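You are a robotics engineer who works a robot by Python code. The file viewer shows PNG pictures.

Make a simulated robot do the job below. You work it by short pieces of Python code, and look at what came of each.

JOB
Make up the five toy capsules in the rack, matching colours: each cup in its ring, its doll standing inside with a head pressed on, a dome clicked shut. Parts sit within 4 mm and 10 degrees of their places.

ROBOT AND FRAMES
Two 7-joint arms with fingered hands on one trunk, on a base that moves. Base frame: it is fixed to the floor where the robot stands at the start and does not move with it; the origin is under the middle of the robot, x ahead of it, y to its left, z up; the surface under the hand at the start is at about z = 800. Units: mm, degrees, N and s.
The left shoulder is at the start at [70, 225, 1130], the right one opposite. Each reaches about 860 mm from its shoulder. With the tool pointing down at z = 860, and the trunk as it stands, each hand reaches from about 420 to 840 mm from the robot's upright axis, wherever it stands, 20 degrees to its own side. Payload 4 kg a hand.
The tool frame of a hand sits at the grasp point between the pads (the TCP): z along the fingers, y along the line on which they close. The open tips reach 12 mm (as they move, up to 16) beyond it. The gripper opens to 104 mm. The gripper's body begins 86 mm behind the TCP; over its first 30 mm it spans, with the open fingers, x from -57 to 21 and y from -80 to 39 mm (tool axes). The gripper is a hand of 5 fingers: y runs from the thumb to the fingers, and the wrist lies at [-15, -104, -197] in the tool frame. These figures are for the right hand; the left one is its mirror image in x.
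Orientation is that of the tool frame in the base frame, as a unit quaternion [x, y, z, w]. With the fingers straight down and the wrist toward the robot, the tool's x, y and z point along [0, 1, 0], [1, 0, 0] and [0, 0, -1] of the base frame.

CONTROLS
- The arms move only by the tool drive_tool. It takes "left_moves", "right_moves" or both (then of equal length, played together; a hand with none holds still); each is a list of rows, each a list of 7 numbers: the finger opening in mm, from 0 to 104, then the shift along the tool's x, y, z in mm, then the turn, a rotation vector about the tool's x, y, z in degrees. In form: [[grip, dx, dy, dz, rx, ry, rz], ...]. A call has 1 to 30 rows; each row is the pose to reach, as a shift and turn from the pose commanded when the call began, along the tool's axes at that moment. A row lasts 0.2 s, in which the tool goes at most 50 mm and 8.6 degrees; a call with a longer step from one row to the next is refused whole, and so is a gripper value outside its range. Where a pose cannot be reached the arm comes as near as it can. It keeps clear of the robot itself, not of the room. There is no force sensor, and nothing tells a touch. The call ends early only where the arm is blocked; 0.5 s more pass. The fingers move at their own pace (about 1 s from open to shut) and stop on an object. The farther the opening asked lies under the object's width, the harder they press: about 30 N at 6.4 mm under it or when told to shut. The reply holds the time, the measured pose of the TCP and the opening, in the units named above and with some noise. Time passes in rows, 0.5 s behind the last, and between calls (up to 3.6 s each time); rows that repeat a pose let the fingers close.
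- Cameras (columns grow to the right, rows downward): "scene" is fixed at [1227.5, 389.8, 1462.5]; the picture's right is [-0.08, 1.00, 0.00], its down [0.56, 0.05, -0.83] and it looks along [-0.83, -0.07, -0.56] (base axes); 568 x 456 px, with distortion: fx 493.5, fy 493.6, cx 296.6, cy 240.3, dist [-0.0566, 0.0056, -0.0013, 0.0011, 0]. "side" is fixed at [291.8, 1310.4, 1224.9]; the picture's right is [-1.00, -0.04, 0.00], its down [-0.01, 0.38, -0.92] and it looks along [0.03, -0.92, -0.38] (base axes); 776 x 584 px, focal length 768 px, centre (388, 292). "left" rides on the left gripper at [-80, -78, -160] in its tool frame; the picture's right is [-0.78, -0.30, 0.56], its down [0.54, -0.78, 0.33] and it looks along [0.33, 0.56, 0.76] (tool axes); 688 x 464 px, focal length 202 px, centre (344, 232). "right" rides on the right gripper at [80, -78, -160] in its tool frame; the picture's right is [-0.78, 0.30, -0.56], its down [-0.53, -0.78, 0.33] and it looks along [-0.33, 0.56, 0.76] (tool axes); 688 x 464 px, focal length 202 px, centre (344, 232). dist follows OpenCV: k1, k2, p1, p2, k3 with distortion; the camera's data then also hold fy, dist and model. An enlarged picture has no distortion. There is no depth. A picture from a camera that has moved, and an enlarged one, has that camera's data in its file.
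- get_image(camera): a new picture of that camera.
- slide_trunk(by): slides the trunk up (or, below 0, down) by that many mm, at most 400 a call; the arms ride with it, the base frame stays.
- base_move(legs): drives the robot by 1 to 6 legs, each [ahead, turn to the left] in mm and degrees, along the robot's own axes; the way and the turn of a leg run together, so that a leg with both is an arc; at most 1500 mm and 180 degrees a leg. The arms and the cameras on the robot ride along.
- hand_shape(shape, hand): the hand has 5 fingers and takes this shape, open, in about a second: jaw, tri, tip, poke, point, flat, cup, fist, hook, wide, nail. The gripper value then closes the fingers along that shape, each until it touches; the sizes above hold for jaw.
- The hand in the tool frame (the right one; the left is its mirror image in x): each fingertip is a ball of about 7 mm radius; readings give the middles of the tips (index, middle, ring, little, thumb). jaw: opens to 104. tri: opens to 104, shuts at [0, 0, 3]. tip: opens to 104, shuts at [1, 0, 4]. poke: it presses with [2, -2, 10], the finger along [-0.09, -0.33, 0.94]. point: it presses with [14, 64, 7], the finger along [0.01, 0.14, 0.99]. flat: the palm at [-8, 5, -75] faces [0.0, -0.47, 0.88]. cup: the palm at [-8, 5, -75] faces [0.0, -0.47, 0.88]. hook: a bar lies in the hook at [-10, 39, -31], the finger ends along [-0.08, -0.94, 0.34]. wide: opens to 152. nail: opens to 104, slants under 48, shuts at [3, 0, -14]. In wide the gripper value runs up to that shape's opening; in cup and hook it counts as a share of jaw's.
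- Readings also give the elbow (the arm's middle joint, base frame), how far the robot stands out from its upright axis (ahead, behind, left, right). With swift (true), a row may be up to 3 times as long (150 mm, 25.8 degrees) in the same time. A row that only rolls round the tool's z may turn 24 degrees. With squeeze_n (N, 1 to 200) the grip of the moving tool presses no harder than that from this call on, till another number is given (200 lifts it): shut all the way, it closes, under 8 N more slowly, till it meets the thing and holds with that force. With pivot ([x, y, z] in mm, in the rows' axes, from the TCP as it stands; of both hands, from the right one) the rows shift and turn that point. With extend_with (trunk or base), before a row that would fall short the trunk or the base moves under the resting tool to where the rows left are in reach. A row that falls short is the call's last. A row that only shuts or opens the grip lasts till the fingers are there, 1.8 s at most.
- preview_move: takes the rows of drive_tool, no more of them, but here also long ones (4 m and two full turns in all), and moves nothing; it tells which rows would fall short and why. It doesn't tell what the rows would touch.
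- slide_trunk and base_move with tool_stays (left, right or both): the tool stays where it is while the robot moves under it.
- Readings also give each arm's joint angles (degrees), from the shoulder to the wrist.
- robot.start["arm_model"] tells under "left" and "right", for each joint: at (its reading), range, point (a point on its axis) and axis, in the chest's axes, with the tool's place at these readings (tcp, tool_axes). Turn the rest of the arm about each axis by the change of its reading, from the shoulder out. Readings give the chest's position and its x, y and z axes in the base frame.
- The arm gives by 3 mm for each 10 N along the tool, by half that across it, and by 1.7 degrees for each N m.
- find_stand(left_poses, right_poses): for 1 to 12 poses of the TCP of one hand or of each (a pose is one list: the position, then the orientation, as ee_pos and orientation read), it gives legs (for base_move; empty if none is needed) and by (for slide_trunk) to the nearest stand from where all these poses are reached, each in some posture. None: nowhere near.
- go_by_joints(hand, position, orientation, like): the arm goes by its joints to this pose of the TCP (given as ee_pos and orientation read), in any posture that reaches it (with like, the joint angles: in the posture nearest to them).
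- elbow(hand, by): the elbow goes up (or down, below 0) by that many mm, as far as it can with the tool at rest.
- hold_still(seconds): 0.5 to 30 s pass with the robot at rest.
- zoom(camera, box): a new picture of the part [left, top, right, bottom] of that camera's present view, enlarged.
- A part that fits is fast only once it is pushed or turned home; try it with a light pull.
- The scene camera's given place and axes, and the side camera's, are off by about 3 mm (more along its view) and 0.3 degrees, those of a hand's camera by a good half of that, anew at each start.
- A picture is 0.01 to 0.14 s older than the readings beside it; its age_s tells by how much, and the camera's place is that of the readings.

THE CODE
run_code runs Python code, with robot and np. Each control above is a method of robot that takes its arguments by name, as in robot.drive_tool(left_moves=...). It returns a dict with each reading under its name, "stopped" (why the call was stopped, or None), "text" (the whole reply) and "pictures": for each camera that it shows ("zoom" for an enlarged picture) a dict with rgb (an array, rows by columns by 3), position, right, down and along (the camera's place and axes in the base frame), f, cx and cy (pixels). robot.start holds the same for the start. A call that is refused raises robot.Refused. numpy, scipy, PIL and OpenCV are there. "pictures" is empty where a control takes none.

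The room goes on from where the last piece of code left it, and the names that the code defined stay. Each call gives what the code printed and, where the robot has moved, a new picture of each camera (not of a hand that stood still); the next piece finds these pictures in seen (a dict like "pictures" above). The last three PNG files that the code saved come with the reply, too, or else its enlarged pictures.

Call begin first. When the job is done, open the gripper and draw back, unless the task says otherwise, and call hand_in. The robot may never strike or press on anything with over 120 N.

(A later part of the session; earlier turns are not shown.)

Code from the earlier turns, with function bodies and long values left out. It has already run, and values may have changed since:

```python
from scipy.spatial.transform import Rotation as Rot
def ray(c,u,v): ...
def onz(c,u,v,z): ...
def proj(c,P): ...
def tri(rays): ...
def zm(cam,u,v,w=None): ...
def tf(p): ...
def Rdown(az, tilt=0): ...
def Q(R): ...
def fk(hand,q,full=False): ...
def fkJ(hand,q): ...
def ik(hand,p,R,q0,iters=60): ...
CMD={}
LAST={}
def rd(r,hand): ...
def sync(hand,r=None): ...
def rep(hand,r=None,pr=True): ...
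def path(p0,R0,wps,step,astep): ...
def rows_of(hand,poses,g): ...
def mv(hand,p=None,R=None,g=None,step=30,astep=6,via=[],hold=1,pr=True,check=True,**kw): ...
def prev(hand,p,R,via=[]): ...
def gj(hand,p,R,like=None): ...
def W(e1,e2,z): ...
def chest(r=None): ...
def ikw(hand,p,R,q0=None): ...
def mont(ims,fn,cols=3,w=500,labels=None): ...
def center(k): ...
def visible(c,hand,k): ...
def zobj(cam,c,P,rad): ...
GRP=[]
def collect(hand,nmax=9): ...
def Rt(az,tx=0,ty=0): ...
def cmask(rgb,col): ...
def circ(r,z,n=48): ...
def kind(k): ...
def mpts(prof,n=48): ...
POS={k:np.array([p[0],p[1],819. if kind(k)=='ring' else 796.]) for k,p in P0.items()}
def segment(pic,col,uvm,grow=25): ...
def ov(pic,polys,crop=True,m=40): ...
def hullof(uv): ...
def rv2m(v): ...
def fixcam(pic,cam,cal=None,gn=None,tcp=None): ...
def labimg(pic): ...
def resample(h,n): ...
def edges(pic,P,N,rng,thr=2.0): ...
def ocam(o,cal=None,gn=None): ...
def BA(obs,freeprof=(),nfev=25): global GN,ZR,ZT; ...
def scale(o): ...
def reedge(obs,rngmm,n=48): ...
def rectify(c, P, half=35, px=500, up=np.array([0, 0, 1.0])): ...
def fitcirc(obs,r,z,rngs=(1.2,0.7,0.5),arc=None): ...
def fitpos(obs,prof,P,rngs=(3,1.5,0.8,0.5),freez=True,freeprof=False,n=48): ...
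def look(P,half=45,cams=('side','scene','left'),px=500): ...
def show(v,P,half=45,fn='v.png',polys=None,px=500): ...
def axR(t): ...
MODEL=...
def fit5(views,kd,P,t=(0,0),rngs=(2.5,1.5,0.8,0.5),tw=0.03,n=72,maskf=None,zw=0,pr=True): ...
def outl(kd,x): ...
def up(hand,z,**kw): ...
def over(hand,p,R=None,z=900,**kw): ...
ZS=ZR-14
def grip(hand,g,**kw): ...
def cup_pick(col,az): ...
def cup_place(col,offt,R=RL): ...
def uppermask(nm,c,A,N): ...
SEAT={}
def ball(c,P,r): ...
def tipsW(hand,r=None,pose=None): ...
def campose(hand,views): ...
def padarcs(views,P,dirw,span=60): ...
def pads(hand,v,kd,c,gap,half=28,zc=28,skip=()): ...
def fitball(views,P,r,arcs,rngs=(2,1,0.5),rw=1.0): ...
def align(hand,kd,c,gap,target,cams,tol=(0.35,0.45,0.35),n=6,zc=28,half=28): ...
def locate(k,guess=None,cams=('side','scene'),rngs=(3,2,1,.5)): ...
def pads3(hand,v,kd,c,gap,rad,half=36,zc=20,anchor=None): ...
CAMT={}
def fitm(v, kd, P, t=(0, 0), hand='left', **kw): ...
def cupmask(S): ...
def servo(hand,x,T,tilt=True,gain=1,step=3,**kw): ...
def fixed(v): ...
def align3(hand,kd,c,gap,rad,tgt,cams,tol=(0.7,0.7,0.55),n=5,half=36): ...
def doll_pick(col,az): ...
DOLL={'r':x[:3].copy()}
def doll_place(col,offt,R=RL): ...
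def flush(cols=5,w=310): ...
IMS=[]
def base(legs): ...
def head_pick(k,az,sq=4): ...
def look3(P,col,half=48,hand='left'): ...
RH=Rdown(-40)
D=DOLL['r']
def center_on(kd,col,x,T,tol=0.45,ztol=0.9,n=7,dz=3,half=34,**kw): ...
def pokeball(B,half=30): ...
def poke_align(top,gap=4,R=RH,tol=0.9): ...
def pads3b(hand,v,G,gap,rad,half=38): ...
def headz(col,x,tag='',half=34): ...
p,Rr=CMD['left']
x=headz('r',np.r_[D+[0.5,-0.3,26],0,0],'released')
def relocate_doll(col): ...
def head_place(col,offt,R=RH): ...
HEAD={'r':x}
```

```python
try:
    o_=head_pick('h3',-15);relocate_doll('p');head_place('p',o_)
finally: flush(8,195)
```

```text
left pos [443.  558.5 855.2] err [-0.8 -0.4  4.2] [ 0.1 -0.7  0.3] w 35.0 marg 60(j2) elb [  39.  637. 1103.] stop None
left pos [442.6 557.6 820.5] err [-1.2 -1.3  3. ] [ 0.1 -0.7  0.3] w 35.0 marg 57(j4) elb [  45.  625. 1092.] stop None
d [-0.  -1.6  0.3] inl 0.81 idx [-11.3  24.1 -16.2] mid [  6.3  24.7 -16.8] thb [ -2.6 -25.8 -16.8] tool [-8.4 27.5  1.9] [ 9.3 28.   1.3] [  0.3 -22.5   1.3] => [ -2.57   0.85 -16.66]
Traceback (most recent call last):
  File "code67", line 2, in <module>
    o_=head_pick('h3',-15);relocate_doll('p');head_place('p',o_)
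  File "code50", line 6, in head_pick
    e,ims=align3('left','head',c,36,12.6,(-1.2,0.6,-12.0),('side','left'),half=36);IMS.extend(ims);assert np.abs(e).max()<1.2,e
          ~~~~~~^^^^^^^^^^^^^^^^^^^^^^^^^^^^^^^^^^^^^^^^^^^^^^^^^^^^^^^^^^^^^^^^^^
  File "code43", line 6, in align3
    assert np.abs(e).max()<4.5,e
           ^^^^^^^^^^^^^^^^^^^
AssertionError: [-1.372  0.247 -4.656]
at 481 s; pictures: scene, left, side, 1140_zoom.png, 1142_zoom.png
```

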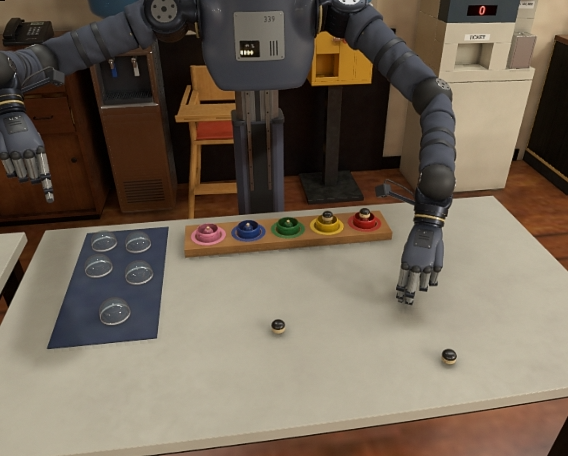

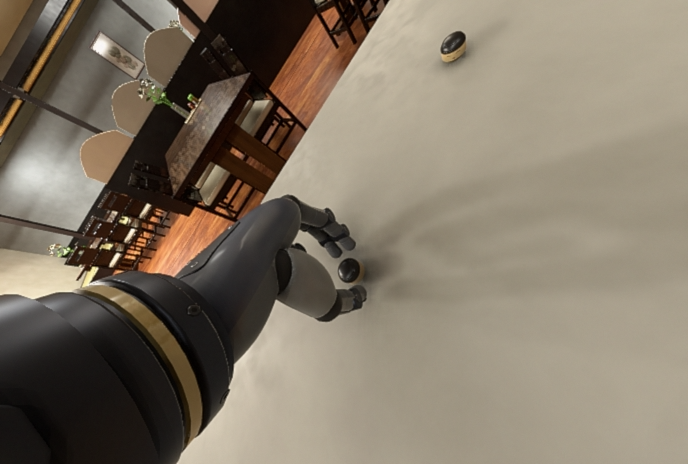

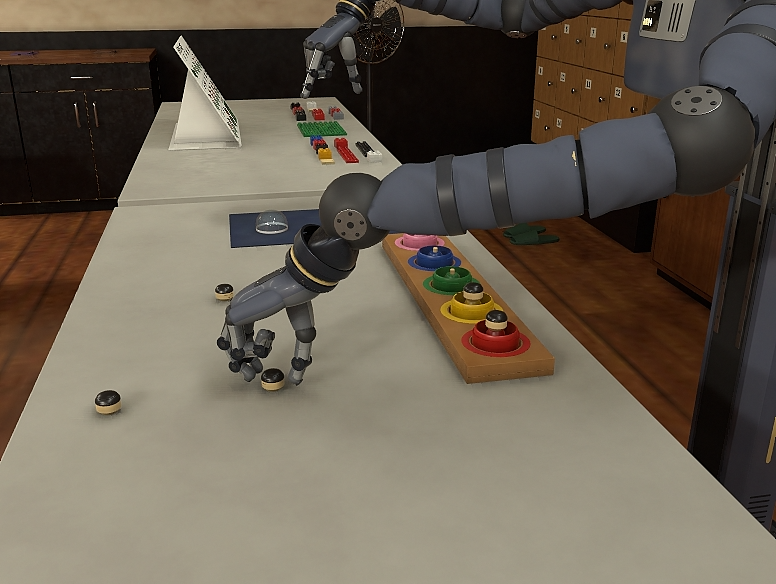

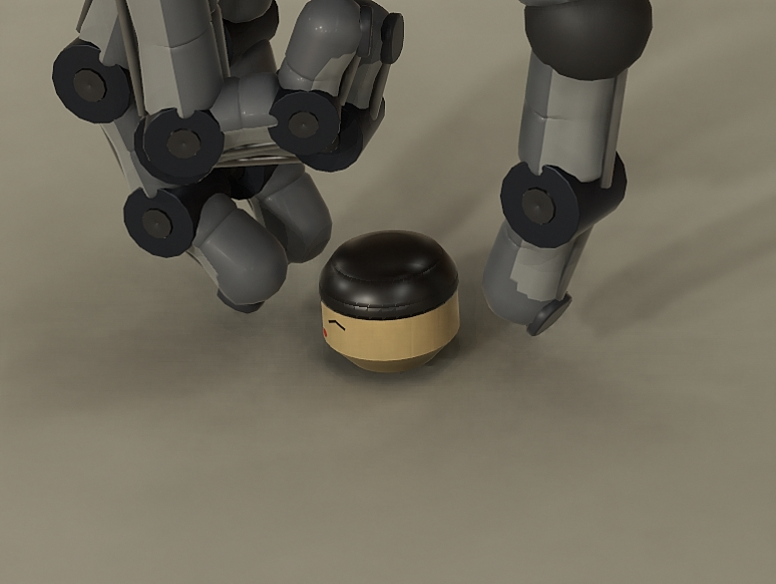

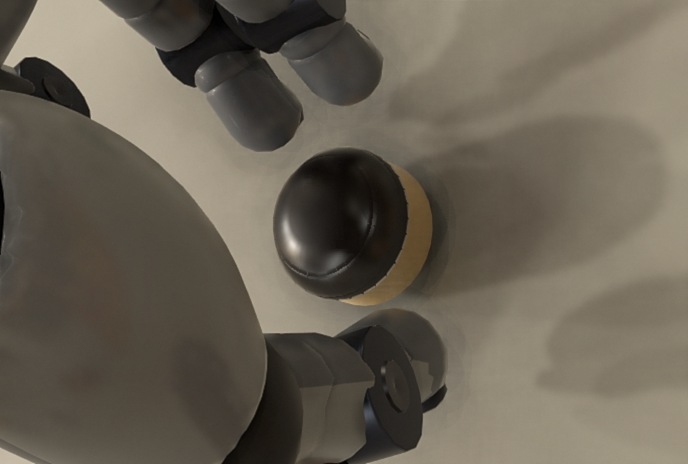

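```python
p,Rr=CMD['left'];CMD['left']=(p+[-1.0,-0.9,3.3],rv2m([-0.05,-0.55,0.2])@Rr)
try:
    o_=head_pick('h3',-15);relocate_doll('p');head_place('p',o_)
finally: flush(8,195)
```

```text
left pos [444.9 560.2 848.7] err [ 1.1  1.3 -2.3] [-0.1  0.1 -0.3] w 35.0 marg 58(j2) elb [  44.  632. 1105.] stop None
left pos [444.  558.5 815.2] err [ 0.2 -0.4 -2.3] [-0.1  0.1 -0.3] w 35.0 marg 54(j4) elb [  46.  617. 1091.] stop None
d [ 0.2  0.3 -0.6] inl 0.83 idx [ -9.6  24.6 -11.2] mid [  8.2  25.3 -11.8] thb [ -0.5 -25.3 -12.4] tool [-9.3 26.2  3.2] [ 8.5 26.9  2.6] [ -0.1 -23.7   2. ] => [ -0.59   1.38 -11.92]
d [-0.1 -0.1 -1.1] inl 0.83 idx [-10.3  24.  -11.8] mid [  7.4  24.6 -12.4] thb [ -1.2 -26.  -13.1] tool [-9.3 26.2  3.4] [ 8.4 26.7  2.8] [ -0.2 -23.9   2.2] => [ -1.36   0.69 -12.61]
d [-0.1 -0.1 -1.2] inl 0.82 idx [-10.2  24.1 -11.8] mid [  7.6  24.7 -12.4] thb [ -1.  -25.9 -13. ] tool [-9.3 26.1  3.4] [ 8.5 26.7  2.7] [ -0.1 -23.9   2.1] => [ -1.16   0.82 -12.57]
d [-0.   0.1 -0.6] inl 0.83 idx [-10.8  23.4 -10.6] mid [  7.   24.1 -11.1] thb [ -1.7 -26.6 -11.8] tool [-9.5 26.1  3.3] [ 8.3 26.8  2.7] [ -0.3 -23.9   2.1] => [ -1.8    0.14 -11.34]
d [-0.3  0.7 -0.7] inl 0.83 idx [ -9.2  24.  -11.4] mid [  8.5  24.5 -12. ] thb [ -0.1 -26.1 -12.8] tool [-9.2 26.4  3.1] [ 8.4 27.   2.5] [ -0.2 -23.7   1.7] => [ -0.22   0.58 -12.23]
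left pos [443.7 559.1 815.9] err [ 0.6  0.  -1.3] [ 0.1  0.1 -0.3] w 15.8 marg 54(j4) elb [  46.  619. 1089.] stop None
left pos [444.3 559.3 824.7] err [ 1.2  0.2 -0.5] [ 0.   0.  -0.2] w 15.6 marg 56(j4) elb [  44.  622. 1094.] stop None
  handcam tilt [-0.1  1.7] inl 0.88
head P [445.95 562.21 809.17] tilt [ 2.4 -0.4] inl 0.58
[ -3.757  -1.94  -15.995]
left pos [276.1 107.5 868.6] err [-0.  -0.7  0.6] [-0.1  0.3 -0.2] w 17.6 marg 29(j2) elb [  99.  478. 1044.] stop None
  anchor [ 1.6 -0.4 -0.5] inl 0.87
head P [280.35 109.59 853.51] tilt [-0.1 -0.3] inl 0.63 n 303
err [ 0.343 -0.23   1.517]
  anchor [-0.2 -0.1 -0.6] inl 0.84
head P [280.33 110.68 847.68] tilt [ 0.  -0.1] inl 0.58 n 305
err [ 0.318  0.86  -0.111]
  anchor [-1.9  0.3 -0.8] inl 0.85
head P [279.42 110.22 848.57] tilt [ 0.1 -0.1] inl 0.60 n 306
err [-0.587  0.409  0.782]
left pos [276.2 106.5 857.9] err [ 0.4 -0.9  0.1] [-0.2  0.3 -0.2] w 17.5 marg 29(j2) elb [  96.  475. 1038.] stop None
  anchor [-0.1 -0.4 -0.8] inl 0.81
on peg head rel doll [ 0.26 -0.32 31.29] tilt [ 2.4 -0.2] inl 0.54 w 17.5
left pos [276.1 106.4 857.6] err [ 0.3 -1.  -0.2] [-0.2  0.3 -0.2] w 15.5 marg 29(j2) elb [  96.  475. 1038.] stop None
  anchor [-0.2 -0.4 -0.8] inl 0.84
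squeezed head rel doll [ 1.2   0.03 31.08] tilt [ 1.4 -1.7] inl 0.62 w 14.8
left pos [274.1 107.1 857.2] err [-1.7 -0.3  2.4] [-0.2  0.2 -0.2] w 14.8 marg 29(j2) elb [  93.  477. 1037.] stop None
  anchor [-0.3 -0.1 -0.4] inl 0.85
push head rel doll [ 0.91 -0.12 30.29] tilt [ 2.3 -1.6] inl 0.60 w 14.8
left pos [275.4 106.5 855. ] err [-0.4 -0.9  3.2] [-0.2  0.1 -0.2] w 15.4 marg 29(j2) elb [  94.  474. 1036.] stop None
  anchor [ 0.6 -0.6  0. ] inl 0.78
push head rel doll [ 1.13  0.04 29.13] tilt [ 2.4 -0.6] inl 0.55 w 15.4
left pos [275.8 106.3 854.9] err [ 0.  -1.1  5.1] [-0.2 -0.1 -0.2] w 15.7 marg 29(j2) elb [  94.  474. 1036.] stop None
  anchor [ 0.2  0.  -0.6] inl 0.81
push head rel doll [ 1.64  0.07 28.15] tilt [ 3.4 -2.8] inl 0.61 w 15.7
left pos [276.3 107.7 852.2] err [0.5 0.3 4.4] [-0.2 -0.1 -0.1] w 15.7 marg 29(j2) elb [  94.  477. 1034.] stop None
  anchor [ 0.7 -0.3 -0.4] inl 0.87
push head rel doll [ 1.72  0.12 25.93] tilt [ 3.4 -3.1] inl 0.53 w 15.7
left pos [276.7 107.4 856.5] err [ 0.9 -0.   0.3] [-0.2  0.3 -0.2] w 15.7 marg 29(j2) elb [  94.  474. 1035.] stop None
  anchor [ 0.8  0.4 -0.3] inl 0.83
pull head rel doll [ 1.5   0.89 29.61] tilt [ 1.7 -1.8] inl 0.50 w 15.7
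left pos [275.8 107.1 854.5] err [0.8 0.1 1.7] [-0.2  0.3 -0.2] w 15.6 marg 29(j2) elb [  94.  477. 1035.] stop None
left pos [274.6 106.8 908.5] err [-0.4 -0.2  0.7] [-0.2  0.3 -0.2] w 28.0 marg 29(j2) elb [ 110.  478. 1060.] stop None
  anchor [-0.1 -0.5 -0.4] inl 0.88
released head rel doll [ 0.95  0.78 26.14] tilt [ 2.6 -1.3] inl 0.58 w 28.0
at 514 s; pictures: scene, left, side, v.png
```

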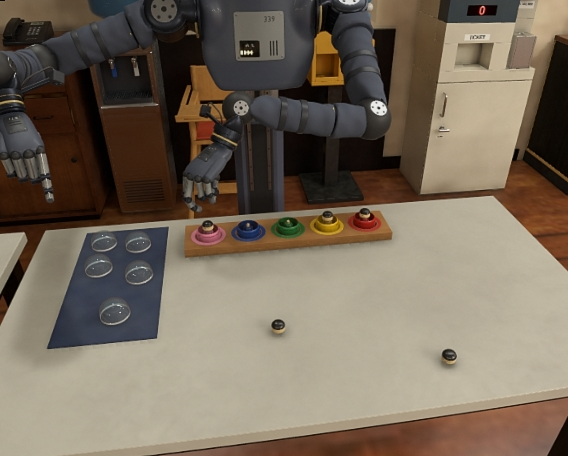

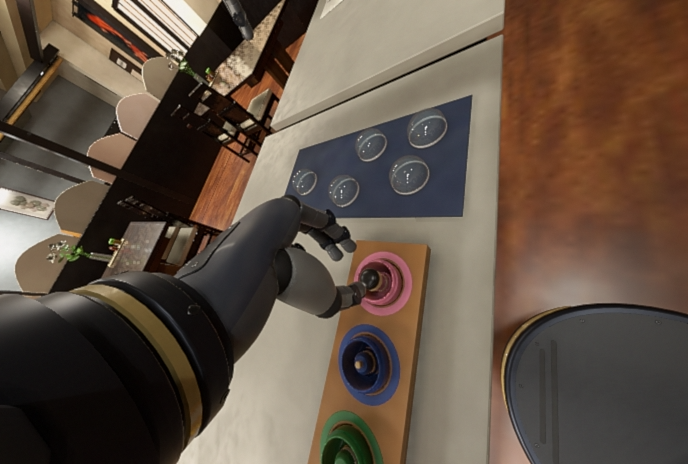

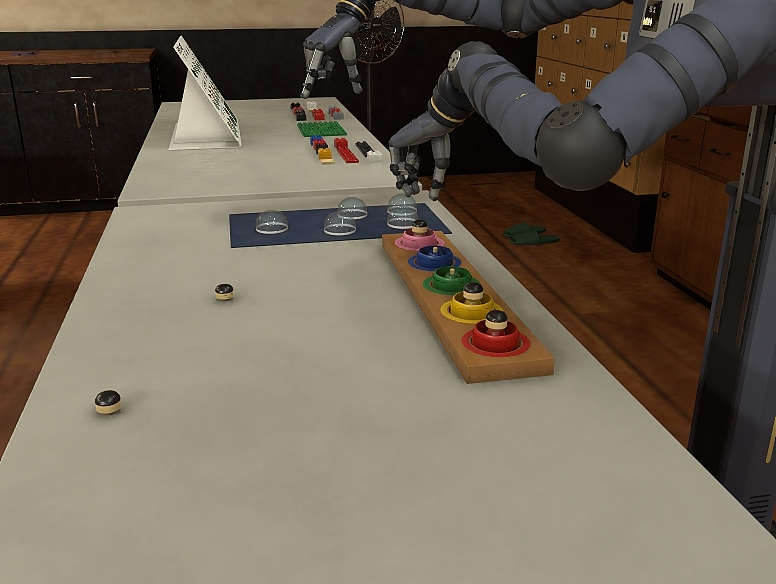

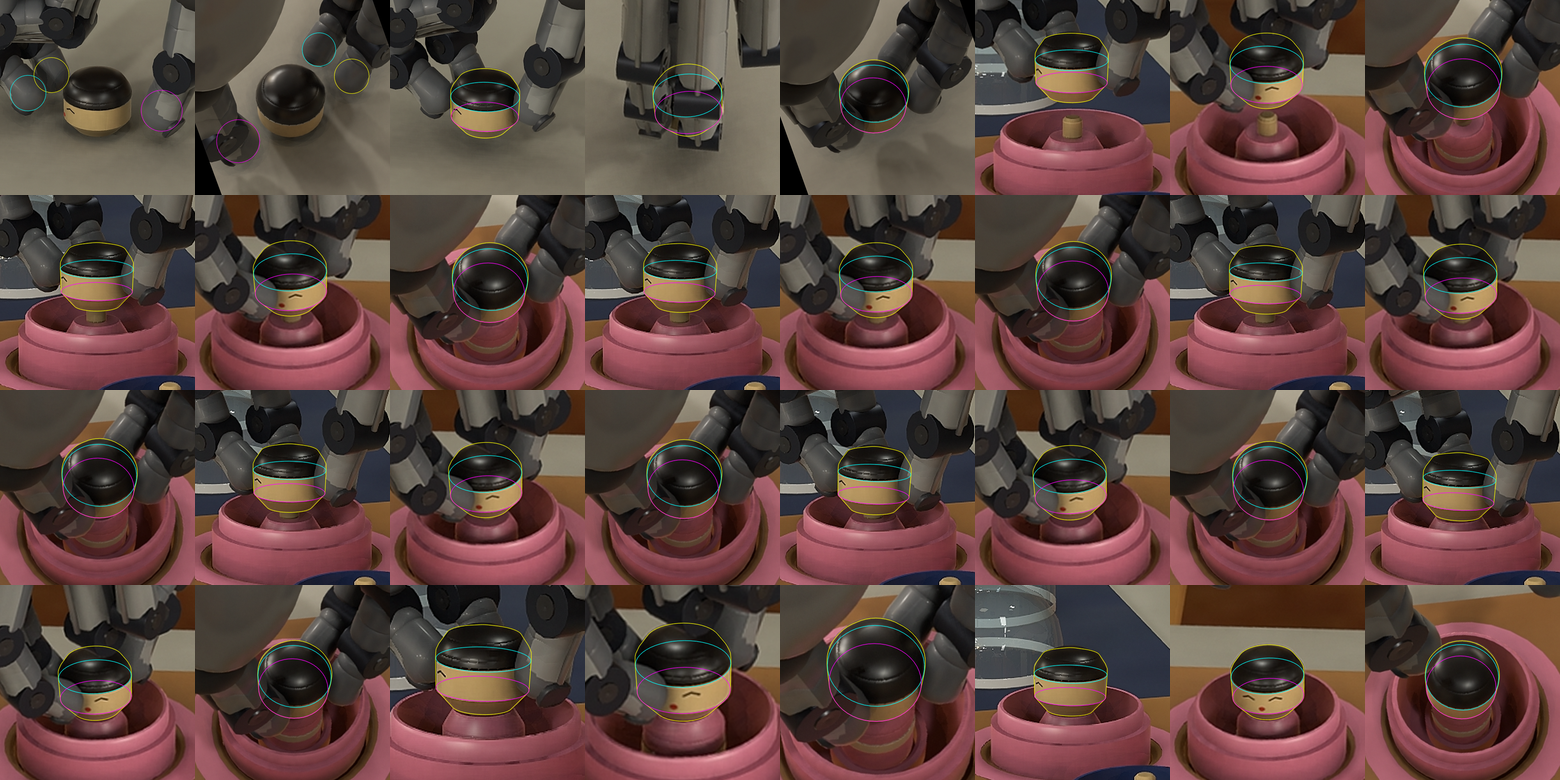

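```python
mv('left',W(430,300,930),Rdown(-5))
base([[90,0]])
try:
    o_=head_pick('h5',-10)
    over('left',W(500,300,915),Rdown(-15),z=915,step=25)
    base([[-90,0]])
    relocate_doll('b');head_place('b',o_)
finally: flush(8,195)
```

```text
left pos [346.2 396.1 930.7] err [0.9 1.6 0.7] [-0.3 -0.1 -0.1] w 28.0 marg 36(j4) elb [  21.  642. 1093.] stop None
base [-78.5, 195.5, 12.8] None [-79.7, 190.5, 1248.8]
left pos [558.5 302.9 849.4] err [ 1.6 -1.9 -1.6] [-0.1 -0.1  0. ] w 34.1 marg 31(j2) elb [ 202.  518. 1073.] stop None
left pos [556.6 302.8 816.2] err [-0.3 -2.  -1.3] [-0.1 -0.1  0. ] w 34.1 marg 30(j2) elb [ 197.  507. 1062.] stop None
d [ 0.2  0.1 -0.1] inl 0.83 idx [-10.6  24.5 -11.6] mid [  7.   24.7 -12. ] thb [ -2.1 -26.1 -12.3] tool [-8.1 26.3  2.7] [ 9.5 26.5  2.2] [  0.5 -24.2   2. ] => [ -1.94   0.76 -12.03]
d [0.2 0.  0.1] inl 0.83 idx [-10.7  24.5 -11.7] mid [  6.9  24.7 -12.2] thb [ -2.1 -26.  -12.5] tool [-8.1 26.3  2.6] [ 9.5 26.5  2.1] [  0.5 -24.2   1.9] => [ -2.01   0.81 -12.22]
d [ 0.3  0.3 -0.8] inl 0.84 idx [ -9.2  24.4 -11.6] mid [  8.4  24.7 -12.1] thb [ -0.5 -26.  -12.3] tool [-8.1 26.2  2.7] [ 9.5 26.4  2.2] [  0.5 -24.2   2. ] => [ -0.46   0.78 -12.03]
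d [ 0.2  0.3 -0.8] inl 0.84 idx [ -9.2  24.4 -11.5] mid [  8.4  24.6 -12. ] thb [ -0.5 -26.1 -12.2] tool [-8.1 26.2  2.7] [ 9.5 26.4  2.2] [  0.5 -24.3   2. ] => [ -0.45   0.75 -11.94]
d [-0.2 -0.4 -0. ] inl 0.82 idx [-10.5  23.9 -11.3] mid [  7.1  24.1 -11.8] thb [ -1.9 -26.6 -12. ] tool [-8.6 26.4  2.8] [ 9.  26.6  2.3] [ -0.  -24.2   2.2] => [ -1.82   0.23 -11.79]
left pos [557.  303.5 815.9] err [ 0.7 -1.6 -1.4] [-0.1 -0.1  0. ] w 17.7 marg 30(j2) elb [ 200.  507. 1060.] stop None
left pos [556.6 304.4 823.9] err [ 0.3 -0.7 -1.4] [-0.1 -0.1  0. ] w 18.8 marg 30(j2) elb [ 197.  509. 1062.] stop None
  handcam tilt [-2.5  4.6] inl 0.83
head P [558.84 306.2  809.76] tilt [-0.4  1.4] inl 0.60
[ -1.569  -2.296 -15.565]
left pos [412.4 412.9 914.6] err [-0.9  1.6 -0.4] [-0.1  0.1 -0. ] w 16.7 marg 34(j4) elb [  96.  673. 1088.] stop None
base [-165.0, 172.3, 12.8] None [-164.0, 171.8, 1249.2]
left pos [252.7 201.5 868.3] err [-1.9  0.6  0.7] [-0.2  0.1 -0.1] w 18.0 marg 33(j4) elb [  51.  560. 1038.] stop None
  anchor [ 1.3 -0.2 -0. ] inl 0.86
head P [256.38 201.41 854.6 ] tilt [0.3 1. ] inl 0.55 n 318
err [-0.982  0.832  2.526]
  anchor [ 1.   0.3 -0.1] inl 0.86
head P [257.17 200.27 847.51] tilt [0.3 0.9] inl 0.57 n 314
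err [-0.192 -0.302 -0.367]
left pos [254.1 200.6 857.9] err [-1.6  0.4  0.4] [-0.3  0.   0.1] w 18.1 marg 35(j4) elb [  52.  562. 1038.] stop None
  anchor [ 0.2 -0.5 -0.4] inl 0.84
on peg head rel doll [ 0.48  0.32 32.06] tilt [0.8 0.5] inl 0.59 w 18.1
left pos [254.  200.9 857.4] err [-1.7  0.7 -0.1] [-0.3  0.   0.1] w 17.2 marg 35(j4) elb [  52.  562. 1038.] stop None
  anchor [ 0.2 -0.5 -0.4] inl 0.85
squeezed head rel doll [ 0.54  0.65 31.9 ] tilt [0.7 0.7] inl 0.55 w 17.1
left pos [253.7 200.8 857.8] err [-2.   0.6  3.3] [-0.2 -0.1 -0.1] w 17.2 marg 35(j4) elb [  55.  561. 1036.] stop None
  anchor [-0.7 -0.4  1.3] inl 0.85
push head rel doll [ 1.14  0.87 30.38] tilt [0.3 0.3] inl 0.54 w 17.2
left pos [255.3 199.5 856.2] err [-0.4 -0.7  4.7] [-0.2 -0.1  0.1] w 17.2 marg 35(j4) elb [  53.  560. 1036.] stop None
  anchor [ 0.1  0.5 -1.2] inl 0.83
push head rel doll [ 1.27  0.13 28.92] tilt [ 0.9 -0.5] inl 0.52 w 17.2
left pos [254.8 199.1 854.8] err [-0.9 -1.1  5.3] [-0.4 -0.2 -0.1] w 17.2 marg 35(j4) elb [  53.  560. 1036.] stop None
  anchor [-0.3  0.3 -0.1] inl 0.87
push head rel doll [ 1.75  0.39 28.14] tilt [ 1.  -0.1] inl 0.52 w 17.2
left pos [254.5 200.8 851.6] err [-1.2  0.6  4.1] [-0.4 -0.2 -0.1] w 17.0 marg 36(j4) elb [  50.  561. 1030.] stop None
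  anchor [-1.4 -1.  -0.3] inl 0.83
push head rel doll [ 1.81  0.5  25.9 ] tilt [ 0.8 -0.3] inl 0.57 w 17.0
left pos [254.  200.9 856.7] err [-1.7  0.7  1.6] [-0.2  0.1 -0. ] w 16.5 marg 35(j4) elb [  51.  561. 1033.] stop None
  anchor [-0.4  0.3 -0.6] inl 0.87
pull head rel doll [ 1.06  0.7  30.06] tilt [0.6 1. ] inl 0.58 w 16.5
left pos [252.4 200.6 852.9] err [-2.7  0.8  1.7] [-0.2  0.1 -0. ] w 16.5 marg 35(j4) elb [  54.  560. 1034.] stop None
left pos [253.3 200.  909.2] err [-1.8  0.2  3. ] [-0.2  0.1 -0. ] w 27.6 marg 30(j4) elb [  68.  567. 1052.] stop None
  anchor [-0.4 -0.2  0.6] inl 0.94
released head rel doll [ 0.6  -0.01 26.25] tilt [ 0.8 -0.4] inl 0.66 w 27.6
at 551 s; pictures: scene, left, side, v.png
```

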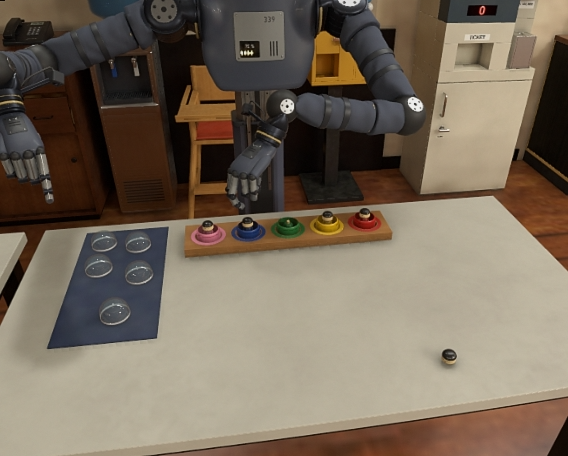

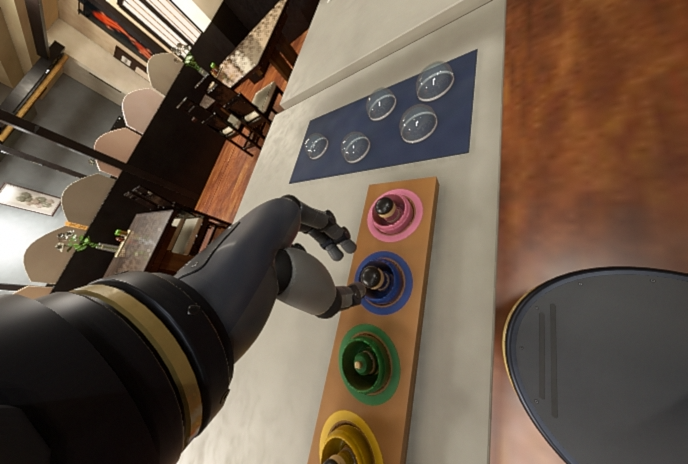

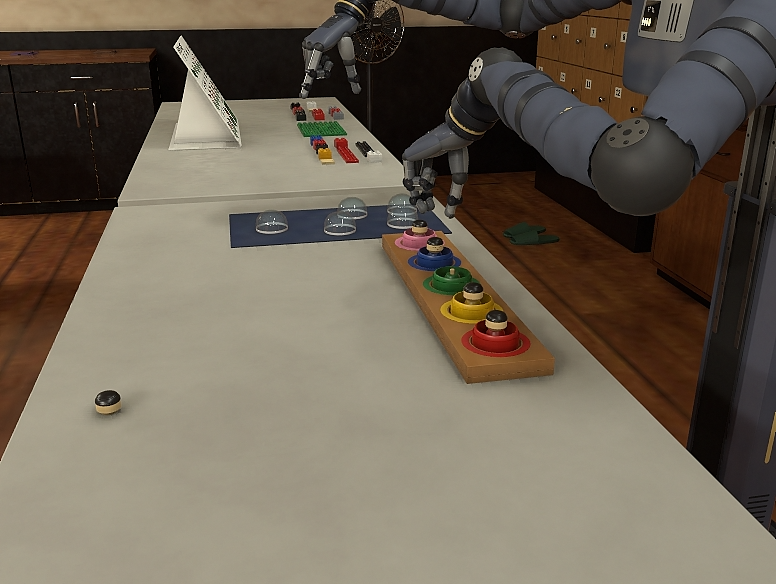

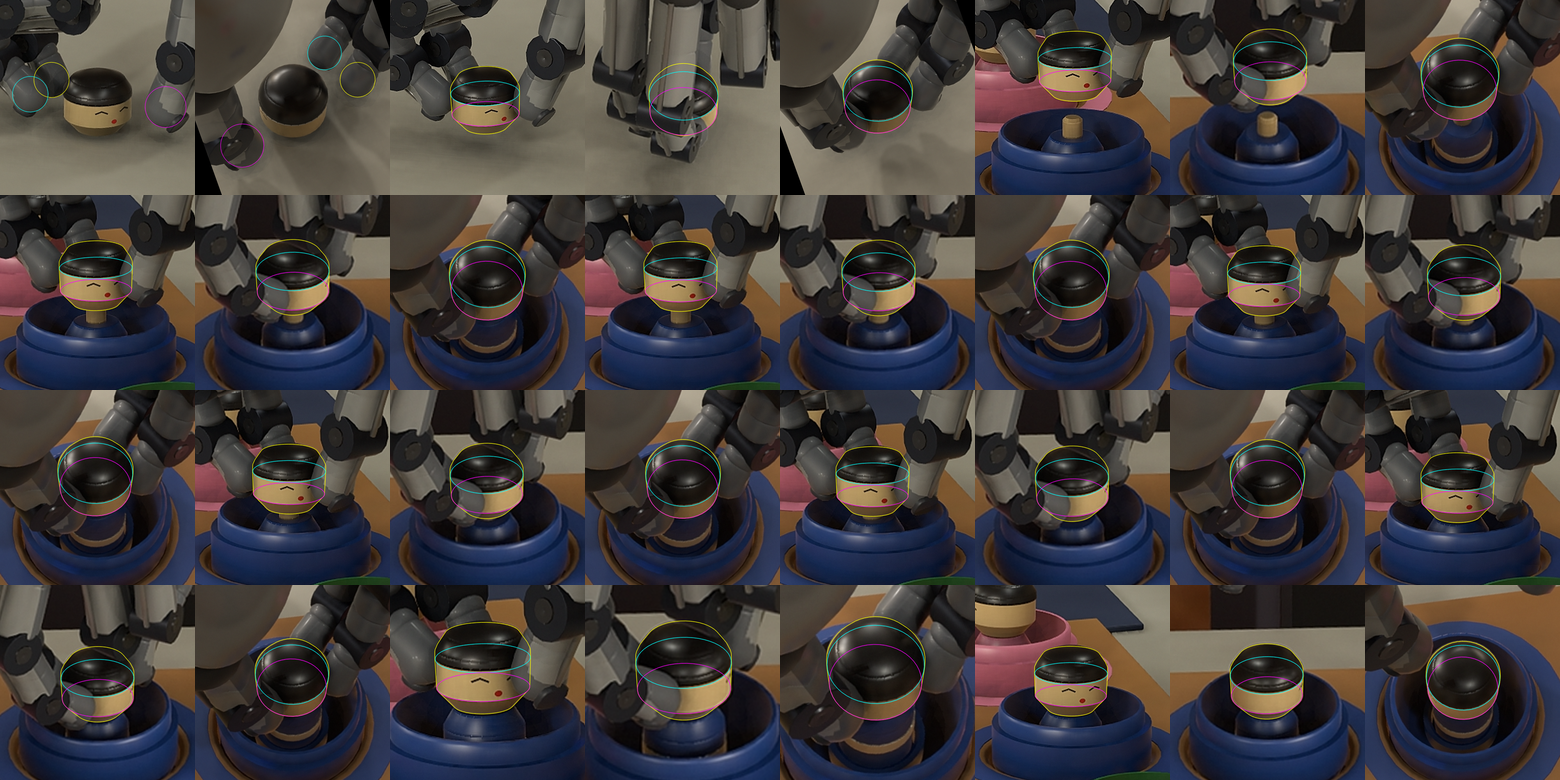

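```python
mv('left',W(430,350,930),Rdown(-5))
base([[120,0],[0,-12]])
try:
    o_=head_pick('h4',0)
    over('left',W(540,300,915),Rdown(-20),z=915,step=25)
    base([[0,12],[-120,0]])
    relocate_doll('g');head_place('g',o_)
finally: flush(8,195)
```

```text
left pos [331.6 443.8 931.5] err [-1.7  0.8  1.5] [-0.1  0.3  0.1] w 27.6 marg 34(j4) elb [ -10.  668. 1100.] stop None
base [-48.9, 195.6, 0.7] None [-49.2, 197.4, 1247.8]
left pos [608.4 613.5 850.8] err [-0.2  0.4 -0.2] [ 0.1  0.1 -0.5] w 33.3 marg 62(j4) elb [ 201.  660. 1106.] stop None
left pos [612.  612.1 817.4] err [ 3.4 -1.  -0.1] [ 0.1  0.1 -0.5] w 33.3 marg 56(j4) elb [ 204.  646. 1094.] stop None
d [ 0.3  0.8 -0.6] inl 0.85 idx [-10.7  26.3 -12. ] mid [  6.4  26.6 -12.2] thb [ -1.5 -23.2 -12.9] tool [-9.2 26.3  2.9] [ 8.  26.7  2.6] [  0.1 -23.2   2. ] => [ -1.79   3.06 -12.49]
d [-1.3  0.9 -0.7] inl 0.86 idx [-10.1  23.6 -11.3] mid [  7.1  24.  -11.6] thb [ -0.8 -26.  -12.1] tool [-9.1 26.2  2.9] [ 8.1 26.6  2.6] [  0.2 -23.3   2.1] => [ -1.14   0.39 -11.79]
left pos [608.4 614.4 816.1] err [ 2.3  0.7 -0.9] [ 0.1  0.1 -0.5] w 18.7 marg 57(j4) elb [ 206.  647. 1092.] stop None
left pos [608.2 613.8 824.9] err [ 2.1  0.1 -0.1] [ 0.1  0.1 -0.5] w 18.2 marg 58(j4) elb [ 206.  652. 1097.] stop None
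  handcam tilt [-0.4  3. ] inl 0.85
head P [610.12 614.41 810.35] tilt [1.  0.8] inl 0.56
[ -0.707  -4.018 -14.666]
left pos [453. 420. 916.] err [ 0.9 -0.9  1. ] [ 0.1  0.3 -0.2] w 18.2 marg 28(j4) elb [ 148.  699. 1118.] stop None
base [-162.9, 170.7, 12.5] None [-166.6, 172.4, 1249.7]
left pos [231.2 295.2 865.6] err [-0.7 -1.  -1.2] [-0.2  0.1 -0.1] w 17.7 marg 25(j4) elb [  -8.  635. 1053.] stop None
  anchor [ 0.7  0.3 -0.9] inl 0.84
head P [233.72 295.13 851.44] tilt [0.4 0.2] inl 0.61 n 318
err [-1.758  1.014 -0.649]
  anchor [ 1.4 -0.4  0.6] inl 0.86
head P [235.8  294.86 848.47] tilt [0.5 0.3] inl 0.61 n 319
err [0.325 0.749 0.585]
  anchor [-0.7 -0.8 -0.1] inl 0.87
head P [234.99 293.76 848.35] tilt [0.3 0.2] inl 0.50 n 319
err [-0.487 -0.349  0.466]
left pos [232.1 293.7 859.5] err [-1.6 -0.9  1.1] [-0.3  0.   0.1] w 18.4 marg 26(j4) elb [ -11.  632. 1050.] stop None
  anchor [ 0.4 -0.8  0.6] inl 0.80
on peg head rel doll [-0.05  0.31 32.32] tilt [ 1.  -0.8] inl 0.62 w 18.4
left pos [232.1 293.7 859.2] err [-1.6 -0.9  0.8] [-0.3  0.   0.1] w 18.4 marg 26(j4) elb [ -11.  632. 1050.] stop None
  anchor [ 0.5 -0.8  0.7] inl 0.89
squeezed head rel doll [ 0.26  0.11 32.48] tilt [0.3 0.8] inl 0.57 w 17.4
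left pos [232.3 292.4 857.2] err [-1.4 -2.2  1.8] [-0.3  0.   0.1] w 17.2 marg 27(j4) elb [  -7.  631. 1048.] stop None
  anchor [-0.1  0.6 -0.3] inl 0.88
push head rel doll [ 0.7  -0.09 30.81] tilt [0.4 0.4] inl 0.55 w 17.2
left pos [232.4 295.1 853.9] err [-1.3  0.5  1.5] [-0.4 -0.  -0.1] w 17.5 marg 27(j4) elb [  -7.  631. 1048.] stop None
  anchor [-0.2  0.5  0.2] inl 0.87
push head rel doll [ 1.16  0.12 29.37] tilt [ 2.3 -0.4] inl 0.57 w 17.5
left pos [232.7 292.8 853.6] err [-1.  -1.8  3.2] [-0.2 -0.1 -0.1] w 18.2 marg 27(j4) elb [ -10.  629. 1048.] stop None
  anchor [ 0.4 -0.9 -0.2] inl 0.81
push head rel doll [ 1.65 -0.02 28.56] tilt [ 1.7 -1.8] inl 0.58 w 18.2
left pos [232.3 294.2 851.4] err [-1.4 -0.4  3. ] [-0.3 -0.1 -0.1] w 18.3 marg 27(j4) elb [ -12.  628. 1049.] stop None
  anchor [ 0.4 -0.4 -0.2] inl 0.84
push head rel doll [ 1.05 -0.07 26.28] tilt [ 1.1 -0.9] inl 0.51 w 18.3
left pos [232.4 294.3 851.1] err [-1.3 -0.3  4.7] [-0.3 -0.1 -0.2] w 18.3 marg 27(j4) elb [ -12.  633. 1046.] stop None
  anchor [ 0.4 -0.5 -0.1] inl 0.85
push head rel doll [ 1.38 -0.06 25.81] tilt [ 0.8 -1.6] inl 0.58 w 18.3
left pos [233.1 295.3 855. ] err [-0.6  0.7 -0.4] [-0.3  0.1  0.1] w 17.8 marg 27(j4) elb [ -11.  629. 1046.] stop None
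  anchor [ 0.7 -0.1 -0.3] inl 0.83
pull head rel doll [ 1.04  0.78 29.33] tilt [0.8 0.5] inl 0.55 w 17.8
left pos [232.2 293.6 853.3] err [-0.9 -0.6  1. ] [-0.3  0.1  0.1] w 17.8 marg 27(j4) elb [ -13.  629. 1044.] stop None
left pos [232.1 293.8 907.7] err [-1.  -0.4  0.4] [-0.3  0.1  0.1] w 29.4 marg 21(j4) elb [   1.  636. 1062.] stop None
  anchor [-1.5  0.3 -0.4] inl 0.89
released head rel doll [ 0.66  0.88 25.86] tilt [0.4 0.5] inl 0.65 w 29.4
at 591 s; pictures: scene, right, left, side, v.png
```

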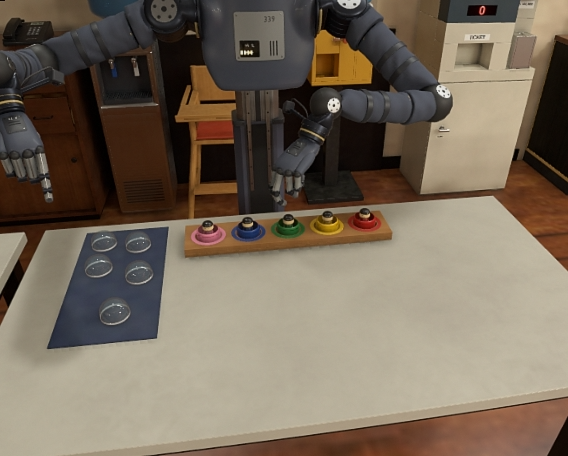

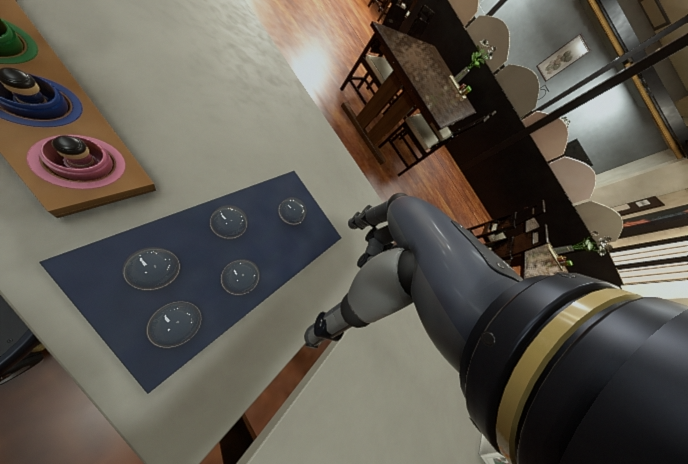

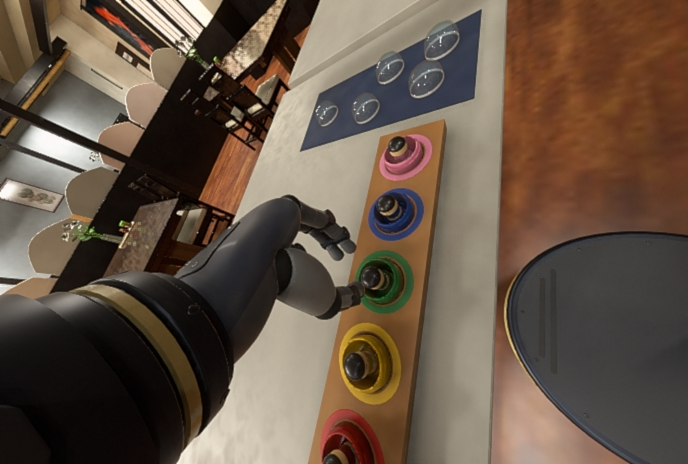

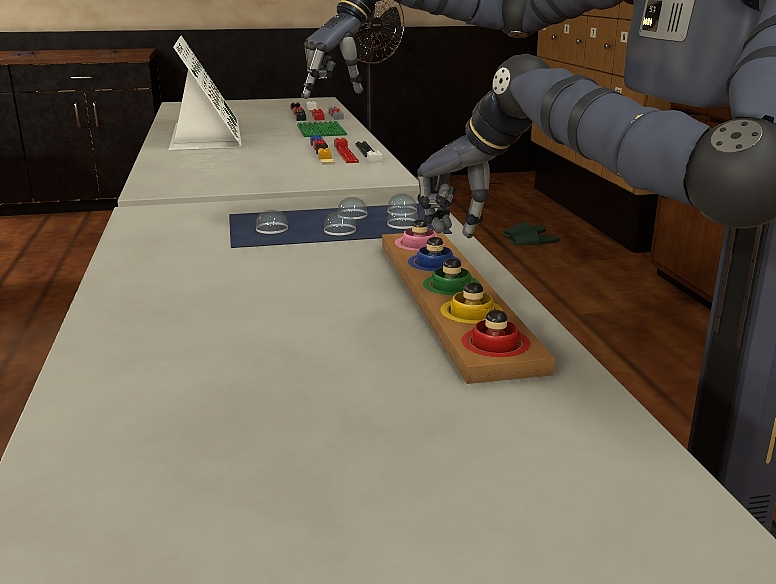

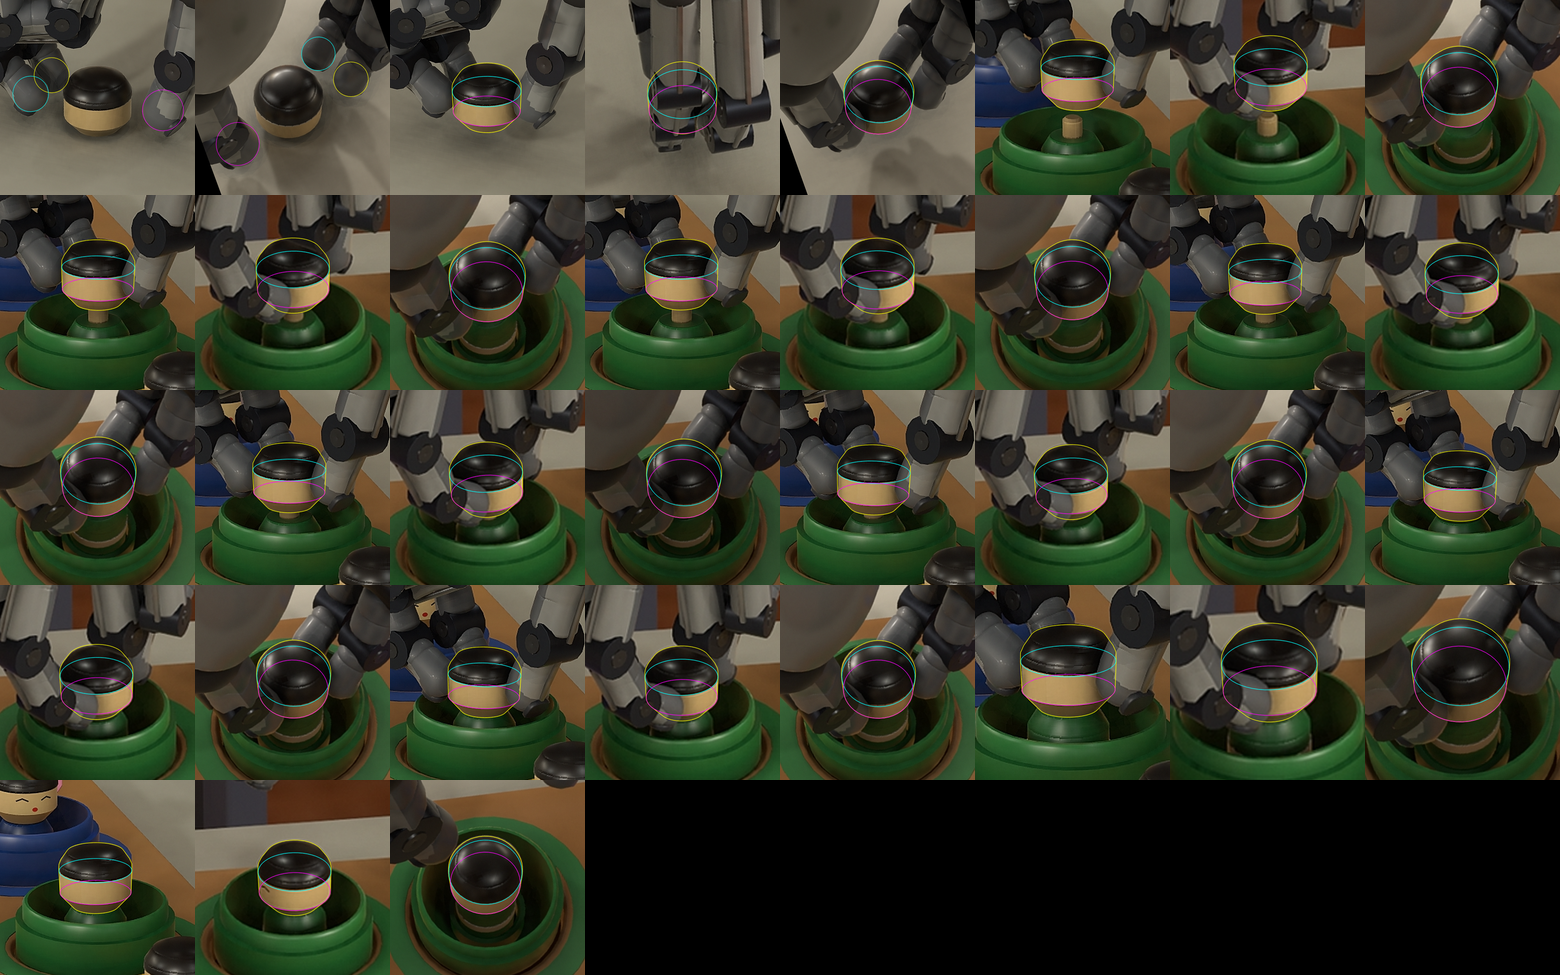

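```python
mv('left',W(470,330,930),Rdown(-10))
for col in 'rygbp':
    S=SEAT[col];P=S+[0,0,34];v=look(P,42,('side','scene'))
    xs,i1=fit5(v,'seat',S,rngs=(1.5,0.8,0.5),tw=0.3,pr=False);xs2,_=fit5(v,'seat',S,rngs=(1.5,0.8,0.5),tw=30,pr=False);SEAT[col]=xs2[:3]
    xh,i2=fit5(v,'head',HEAD[col][:3],pr=False)
    print(col,'cup-ring',(xs2[:3]-np.r_[POS['ring_'+col][:2],ZS]).round(2),xs[3:].round(1),'head-cup',(xh[:3]-xs2[:3]).round(2),xh[3:].round(1),round(i1,2),round(i2,2))
    IMS.extend(show(v,P,32))
IMS[:]=IMS[::2]+IMS[1::2];flush(5,310)
```

```text
left pos [377.  435.2 929.7] err [ 0.   2.  -0.3] [-0.   0.4  0. ] w 29.4 marg 45(j4) elb [  24.  646. 1092.] stop None
r cup-ring [ 0.27 -1.14 -0.19] [ 0.1 -0.1] head-cup [ 0.22 -0.42 30.12] [ 0.1 -0.8] 0.61 0.62
y cup-ring [-0.51  0.51 -0.25] [-0.  -0.2] head-cup [ 0.    0.45 29.98] [ 0.  -1.8] 0.57 0.8
g cup-ring [ 0.23  0.75 -0.2 ] [-0.1 -0. ] head-cup [ 0.29  0.68 29.94] [ 0.6 -1.6] 0.58 0.75
b cup-ring [-0.57 -0.15 -0.26] [-0.   0.1] head-cup [ 0.4  -0.5  30.38] [ 1.2 -1. ] 0.54 0.74
p cup-ring [ 0.25  0.98 -0.28] [-0.4  0.1] head-cup [ 0.39  0.96 30.1 ] [ 3.4 -1.7] 0.44 0.61
at 593 s; pictures: scene, left, side, v.png
```

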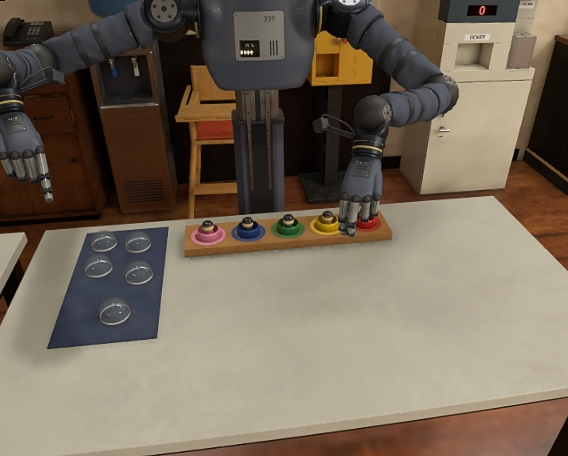

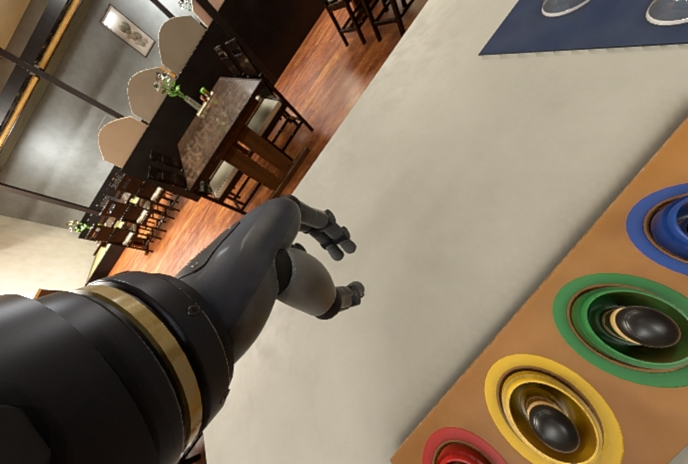

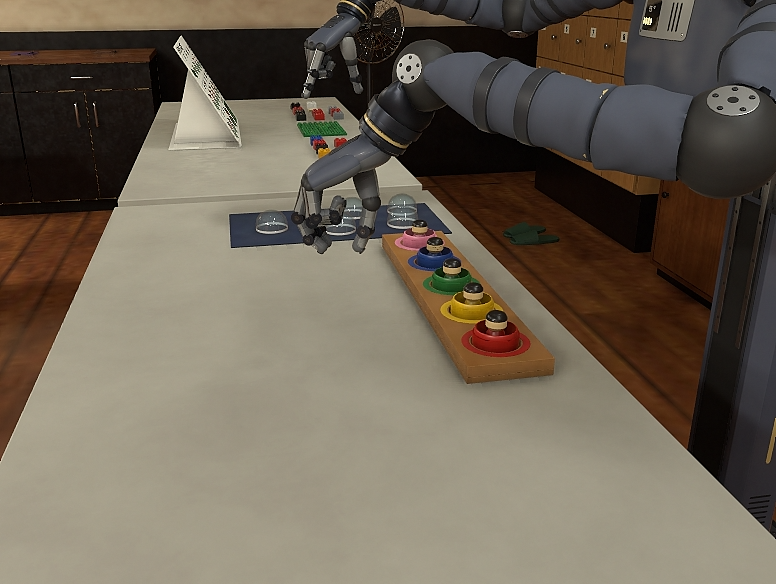

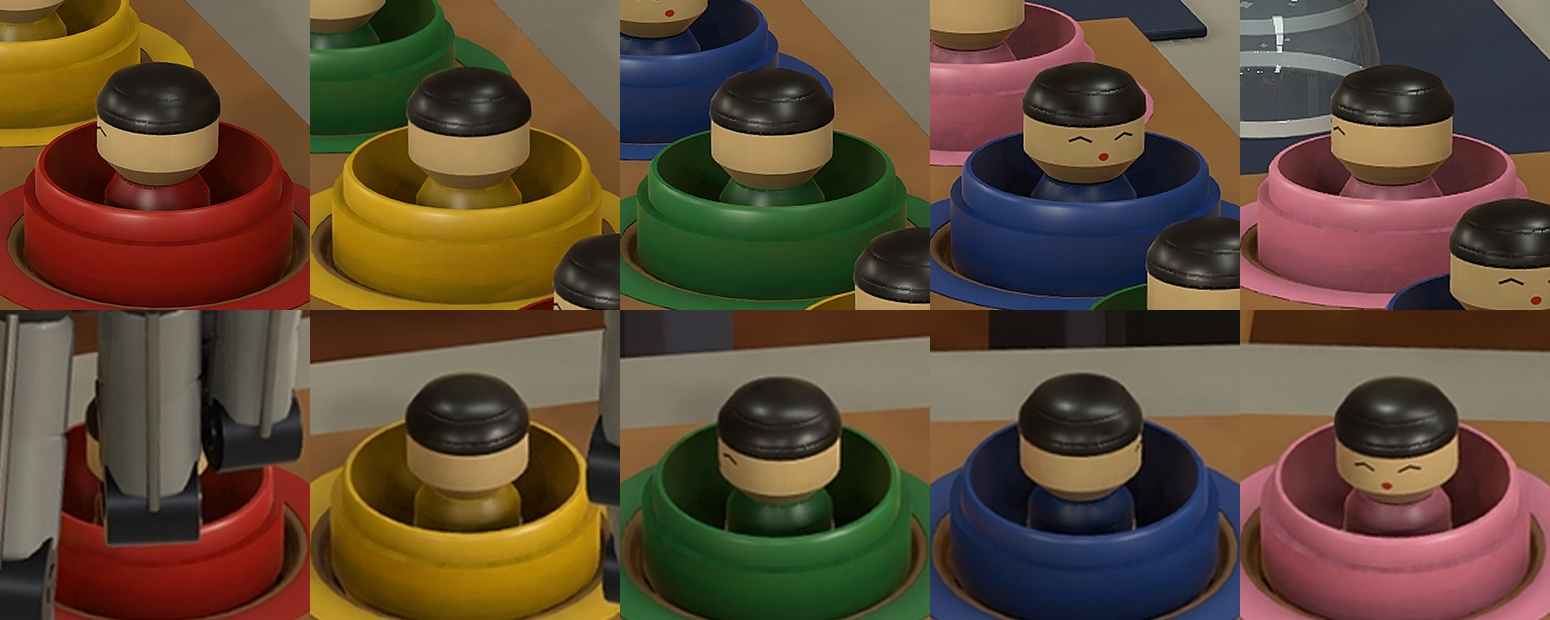

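```python
RM={}
for h in ['left','right']:
    RM[h]=Rot.from_matrix([Rot.from_quat(G['r'][h+'_orientation']).as_matrix().T@np.stack([fixcam(G['c'],h)[a] for a in('right','down','along')],1) for G in GRP if G['hand']==h]).mean().as_matrix()
def intool(c,P,hand='left'):
    M=np.stack([c['right'],c['down'],c['along']],1);return CAMT[hand]+RM[hand]@M.T@(P-c['position'])
MODEL['band']=dict(prof=[(28.6,0),(28.6,3.7)],circ=[(28.6,3.7,'near'),(28.5,0,'far')])
DP=[(28.6,0),(28.6,3.7),(28.2,11.3),(26.4,19.9),(20.9,27.7),(11.8,32.7),(3,34)]
MODEL['dome']=dict(prof=DP,circ=[(28.6,3.7,'near'),(28.5,0,'far'),(28.5,3.7,'far')])
def dome_around(k,az,zt=10.8):
    c=POS[k];R=Rdown(az);tgt=np.array([0.2,2.6,zt+2.3])   # dome base in the tool frame
    g0=c-R@tgt
    t=prev('left',g0,R,via=[(g0+[0,0,90],R)]);assert t.startswith('every'),t
    over('left',g0+[0,0,45],R,z=915,g=72)
    mv('left',g0+[0,0,3],step=7,hold=2)
    for i in range(5):
        v=look(c+[0,0,12],48,('left',));x,inl=fit5(v,'dome',c,tw=30,rngs=(3.5,2,1,.5),pr=False);e=intool(v['left'],x[:3])-tgt;print('d',(x[:3]-c).round(1),'inl %.2f'%inl,'e',e.round(2))
        assert inl>0.4 and np.abs(e).max()<6.5
        if (np.abs(e)<[1,1,0.6]).all(): break
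        mv('left',CMD['left'][0]+R@e*0.9,step=2,pr=False)
    v.update(look(c+[0,0,12],48,('side','scene')))
    IMS.extend(show(v,c+[0,0,14],52,polys=lambda cc:outl('dome',x if np.allclose(cc['position'],v['left']['position']) else np.r_[c,0,0])(cc)))
base([[0,-37]])
try: dome_around('d2',-20)
finally: flush(3,500)
```

```text
base [-161.7, 172.5, -24.2] None [-166.4, 172.1, 1249.7]
left pos [306.5 -53.2 862.9] err [-1.4  0.9  0.7] [ 0.1  0.2 -0.4] w 70.4 marg 26(j6) elb [ 226.  306. 1021.] stop None
left pos [305.9 -54.3 819.3] err [-2.  -0.2 -0.9] [0.1 0.2 0.2] w 70.4 marg 32(j6) elb [ 217.  303. 1013.] stop None
d [-0.9  0.3  0.7] inl 0.65 e [-0.25  1.66  0.96]
d [-0.3 -0.2  1.5] inl 0.65 e [ 0.22 -0.04  0.73]
d [-0.5 -0.4  0.6] inl 0.62 e [ 0.06 -0.28 -0.24]
at 601 s; pictures: scene, right, left, side, v.png
```

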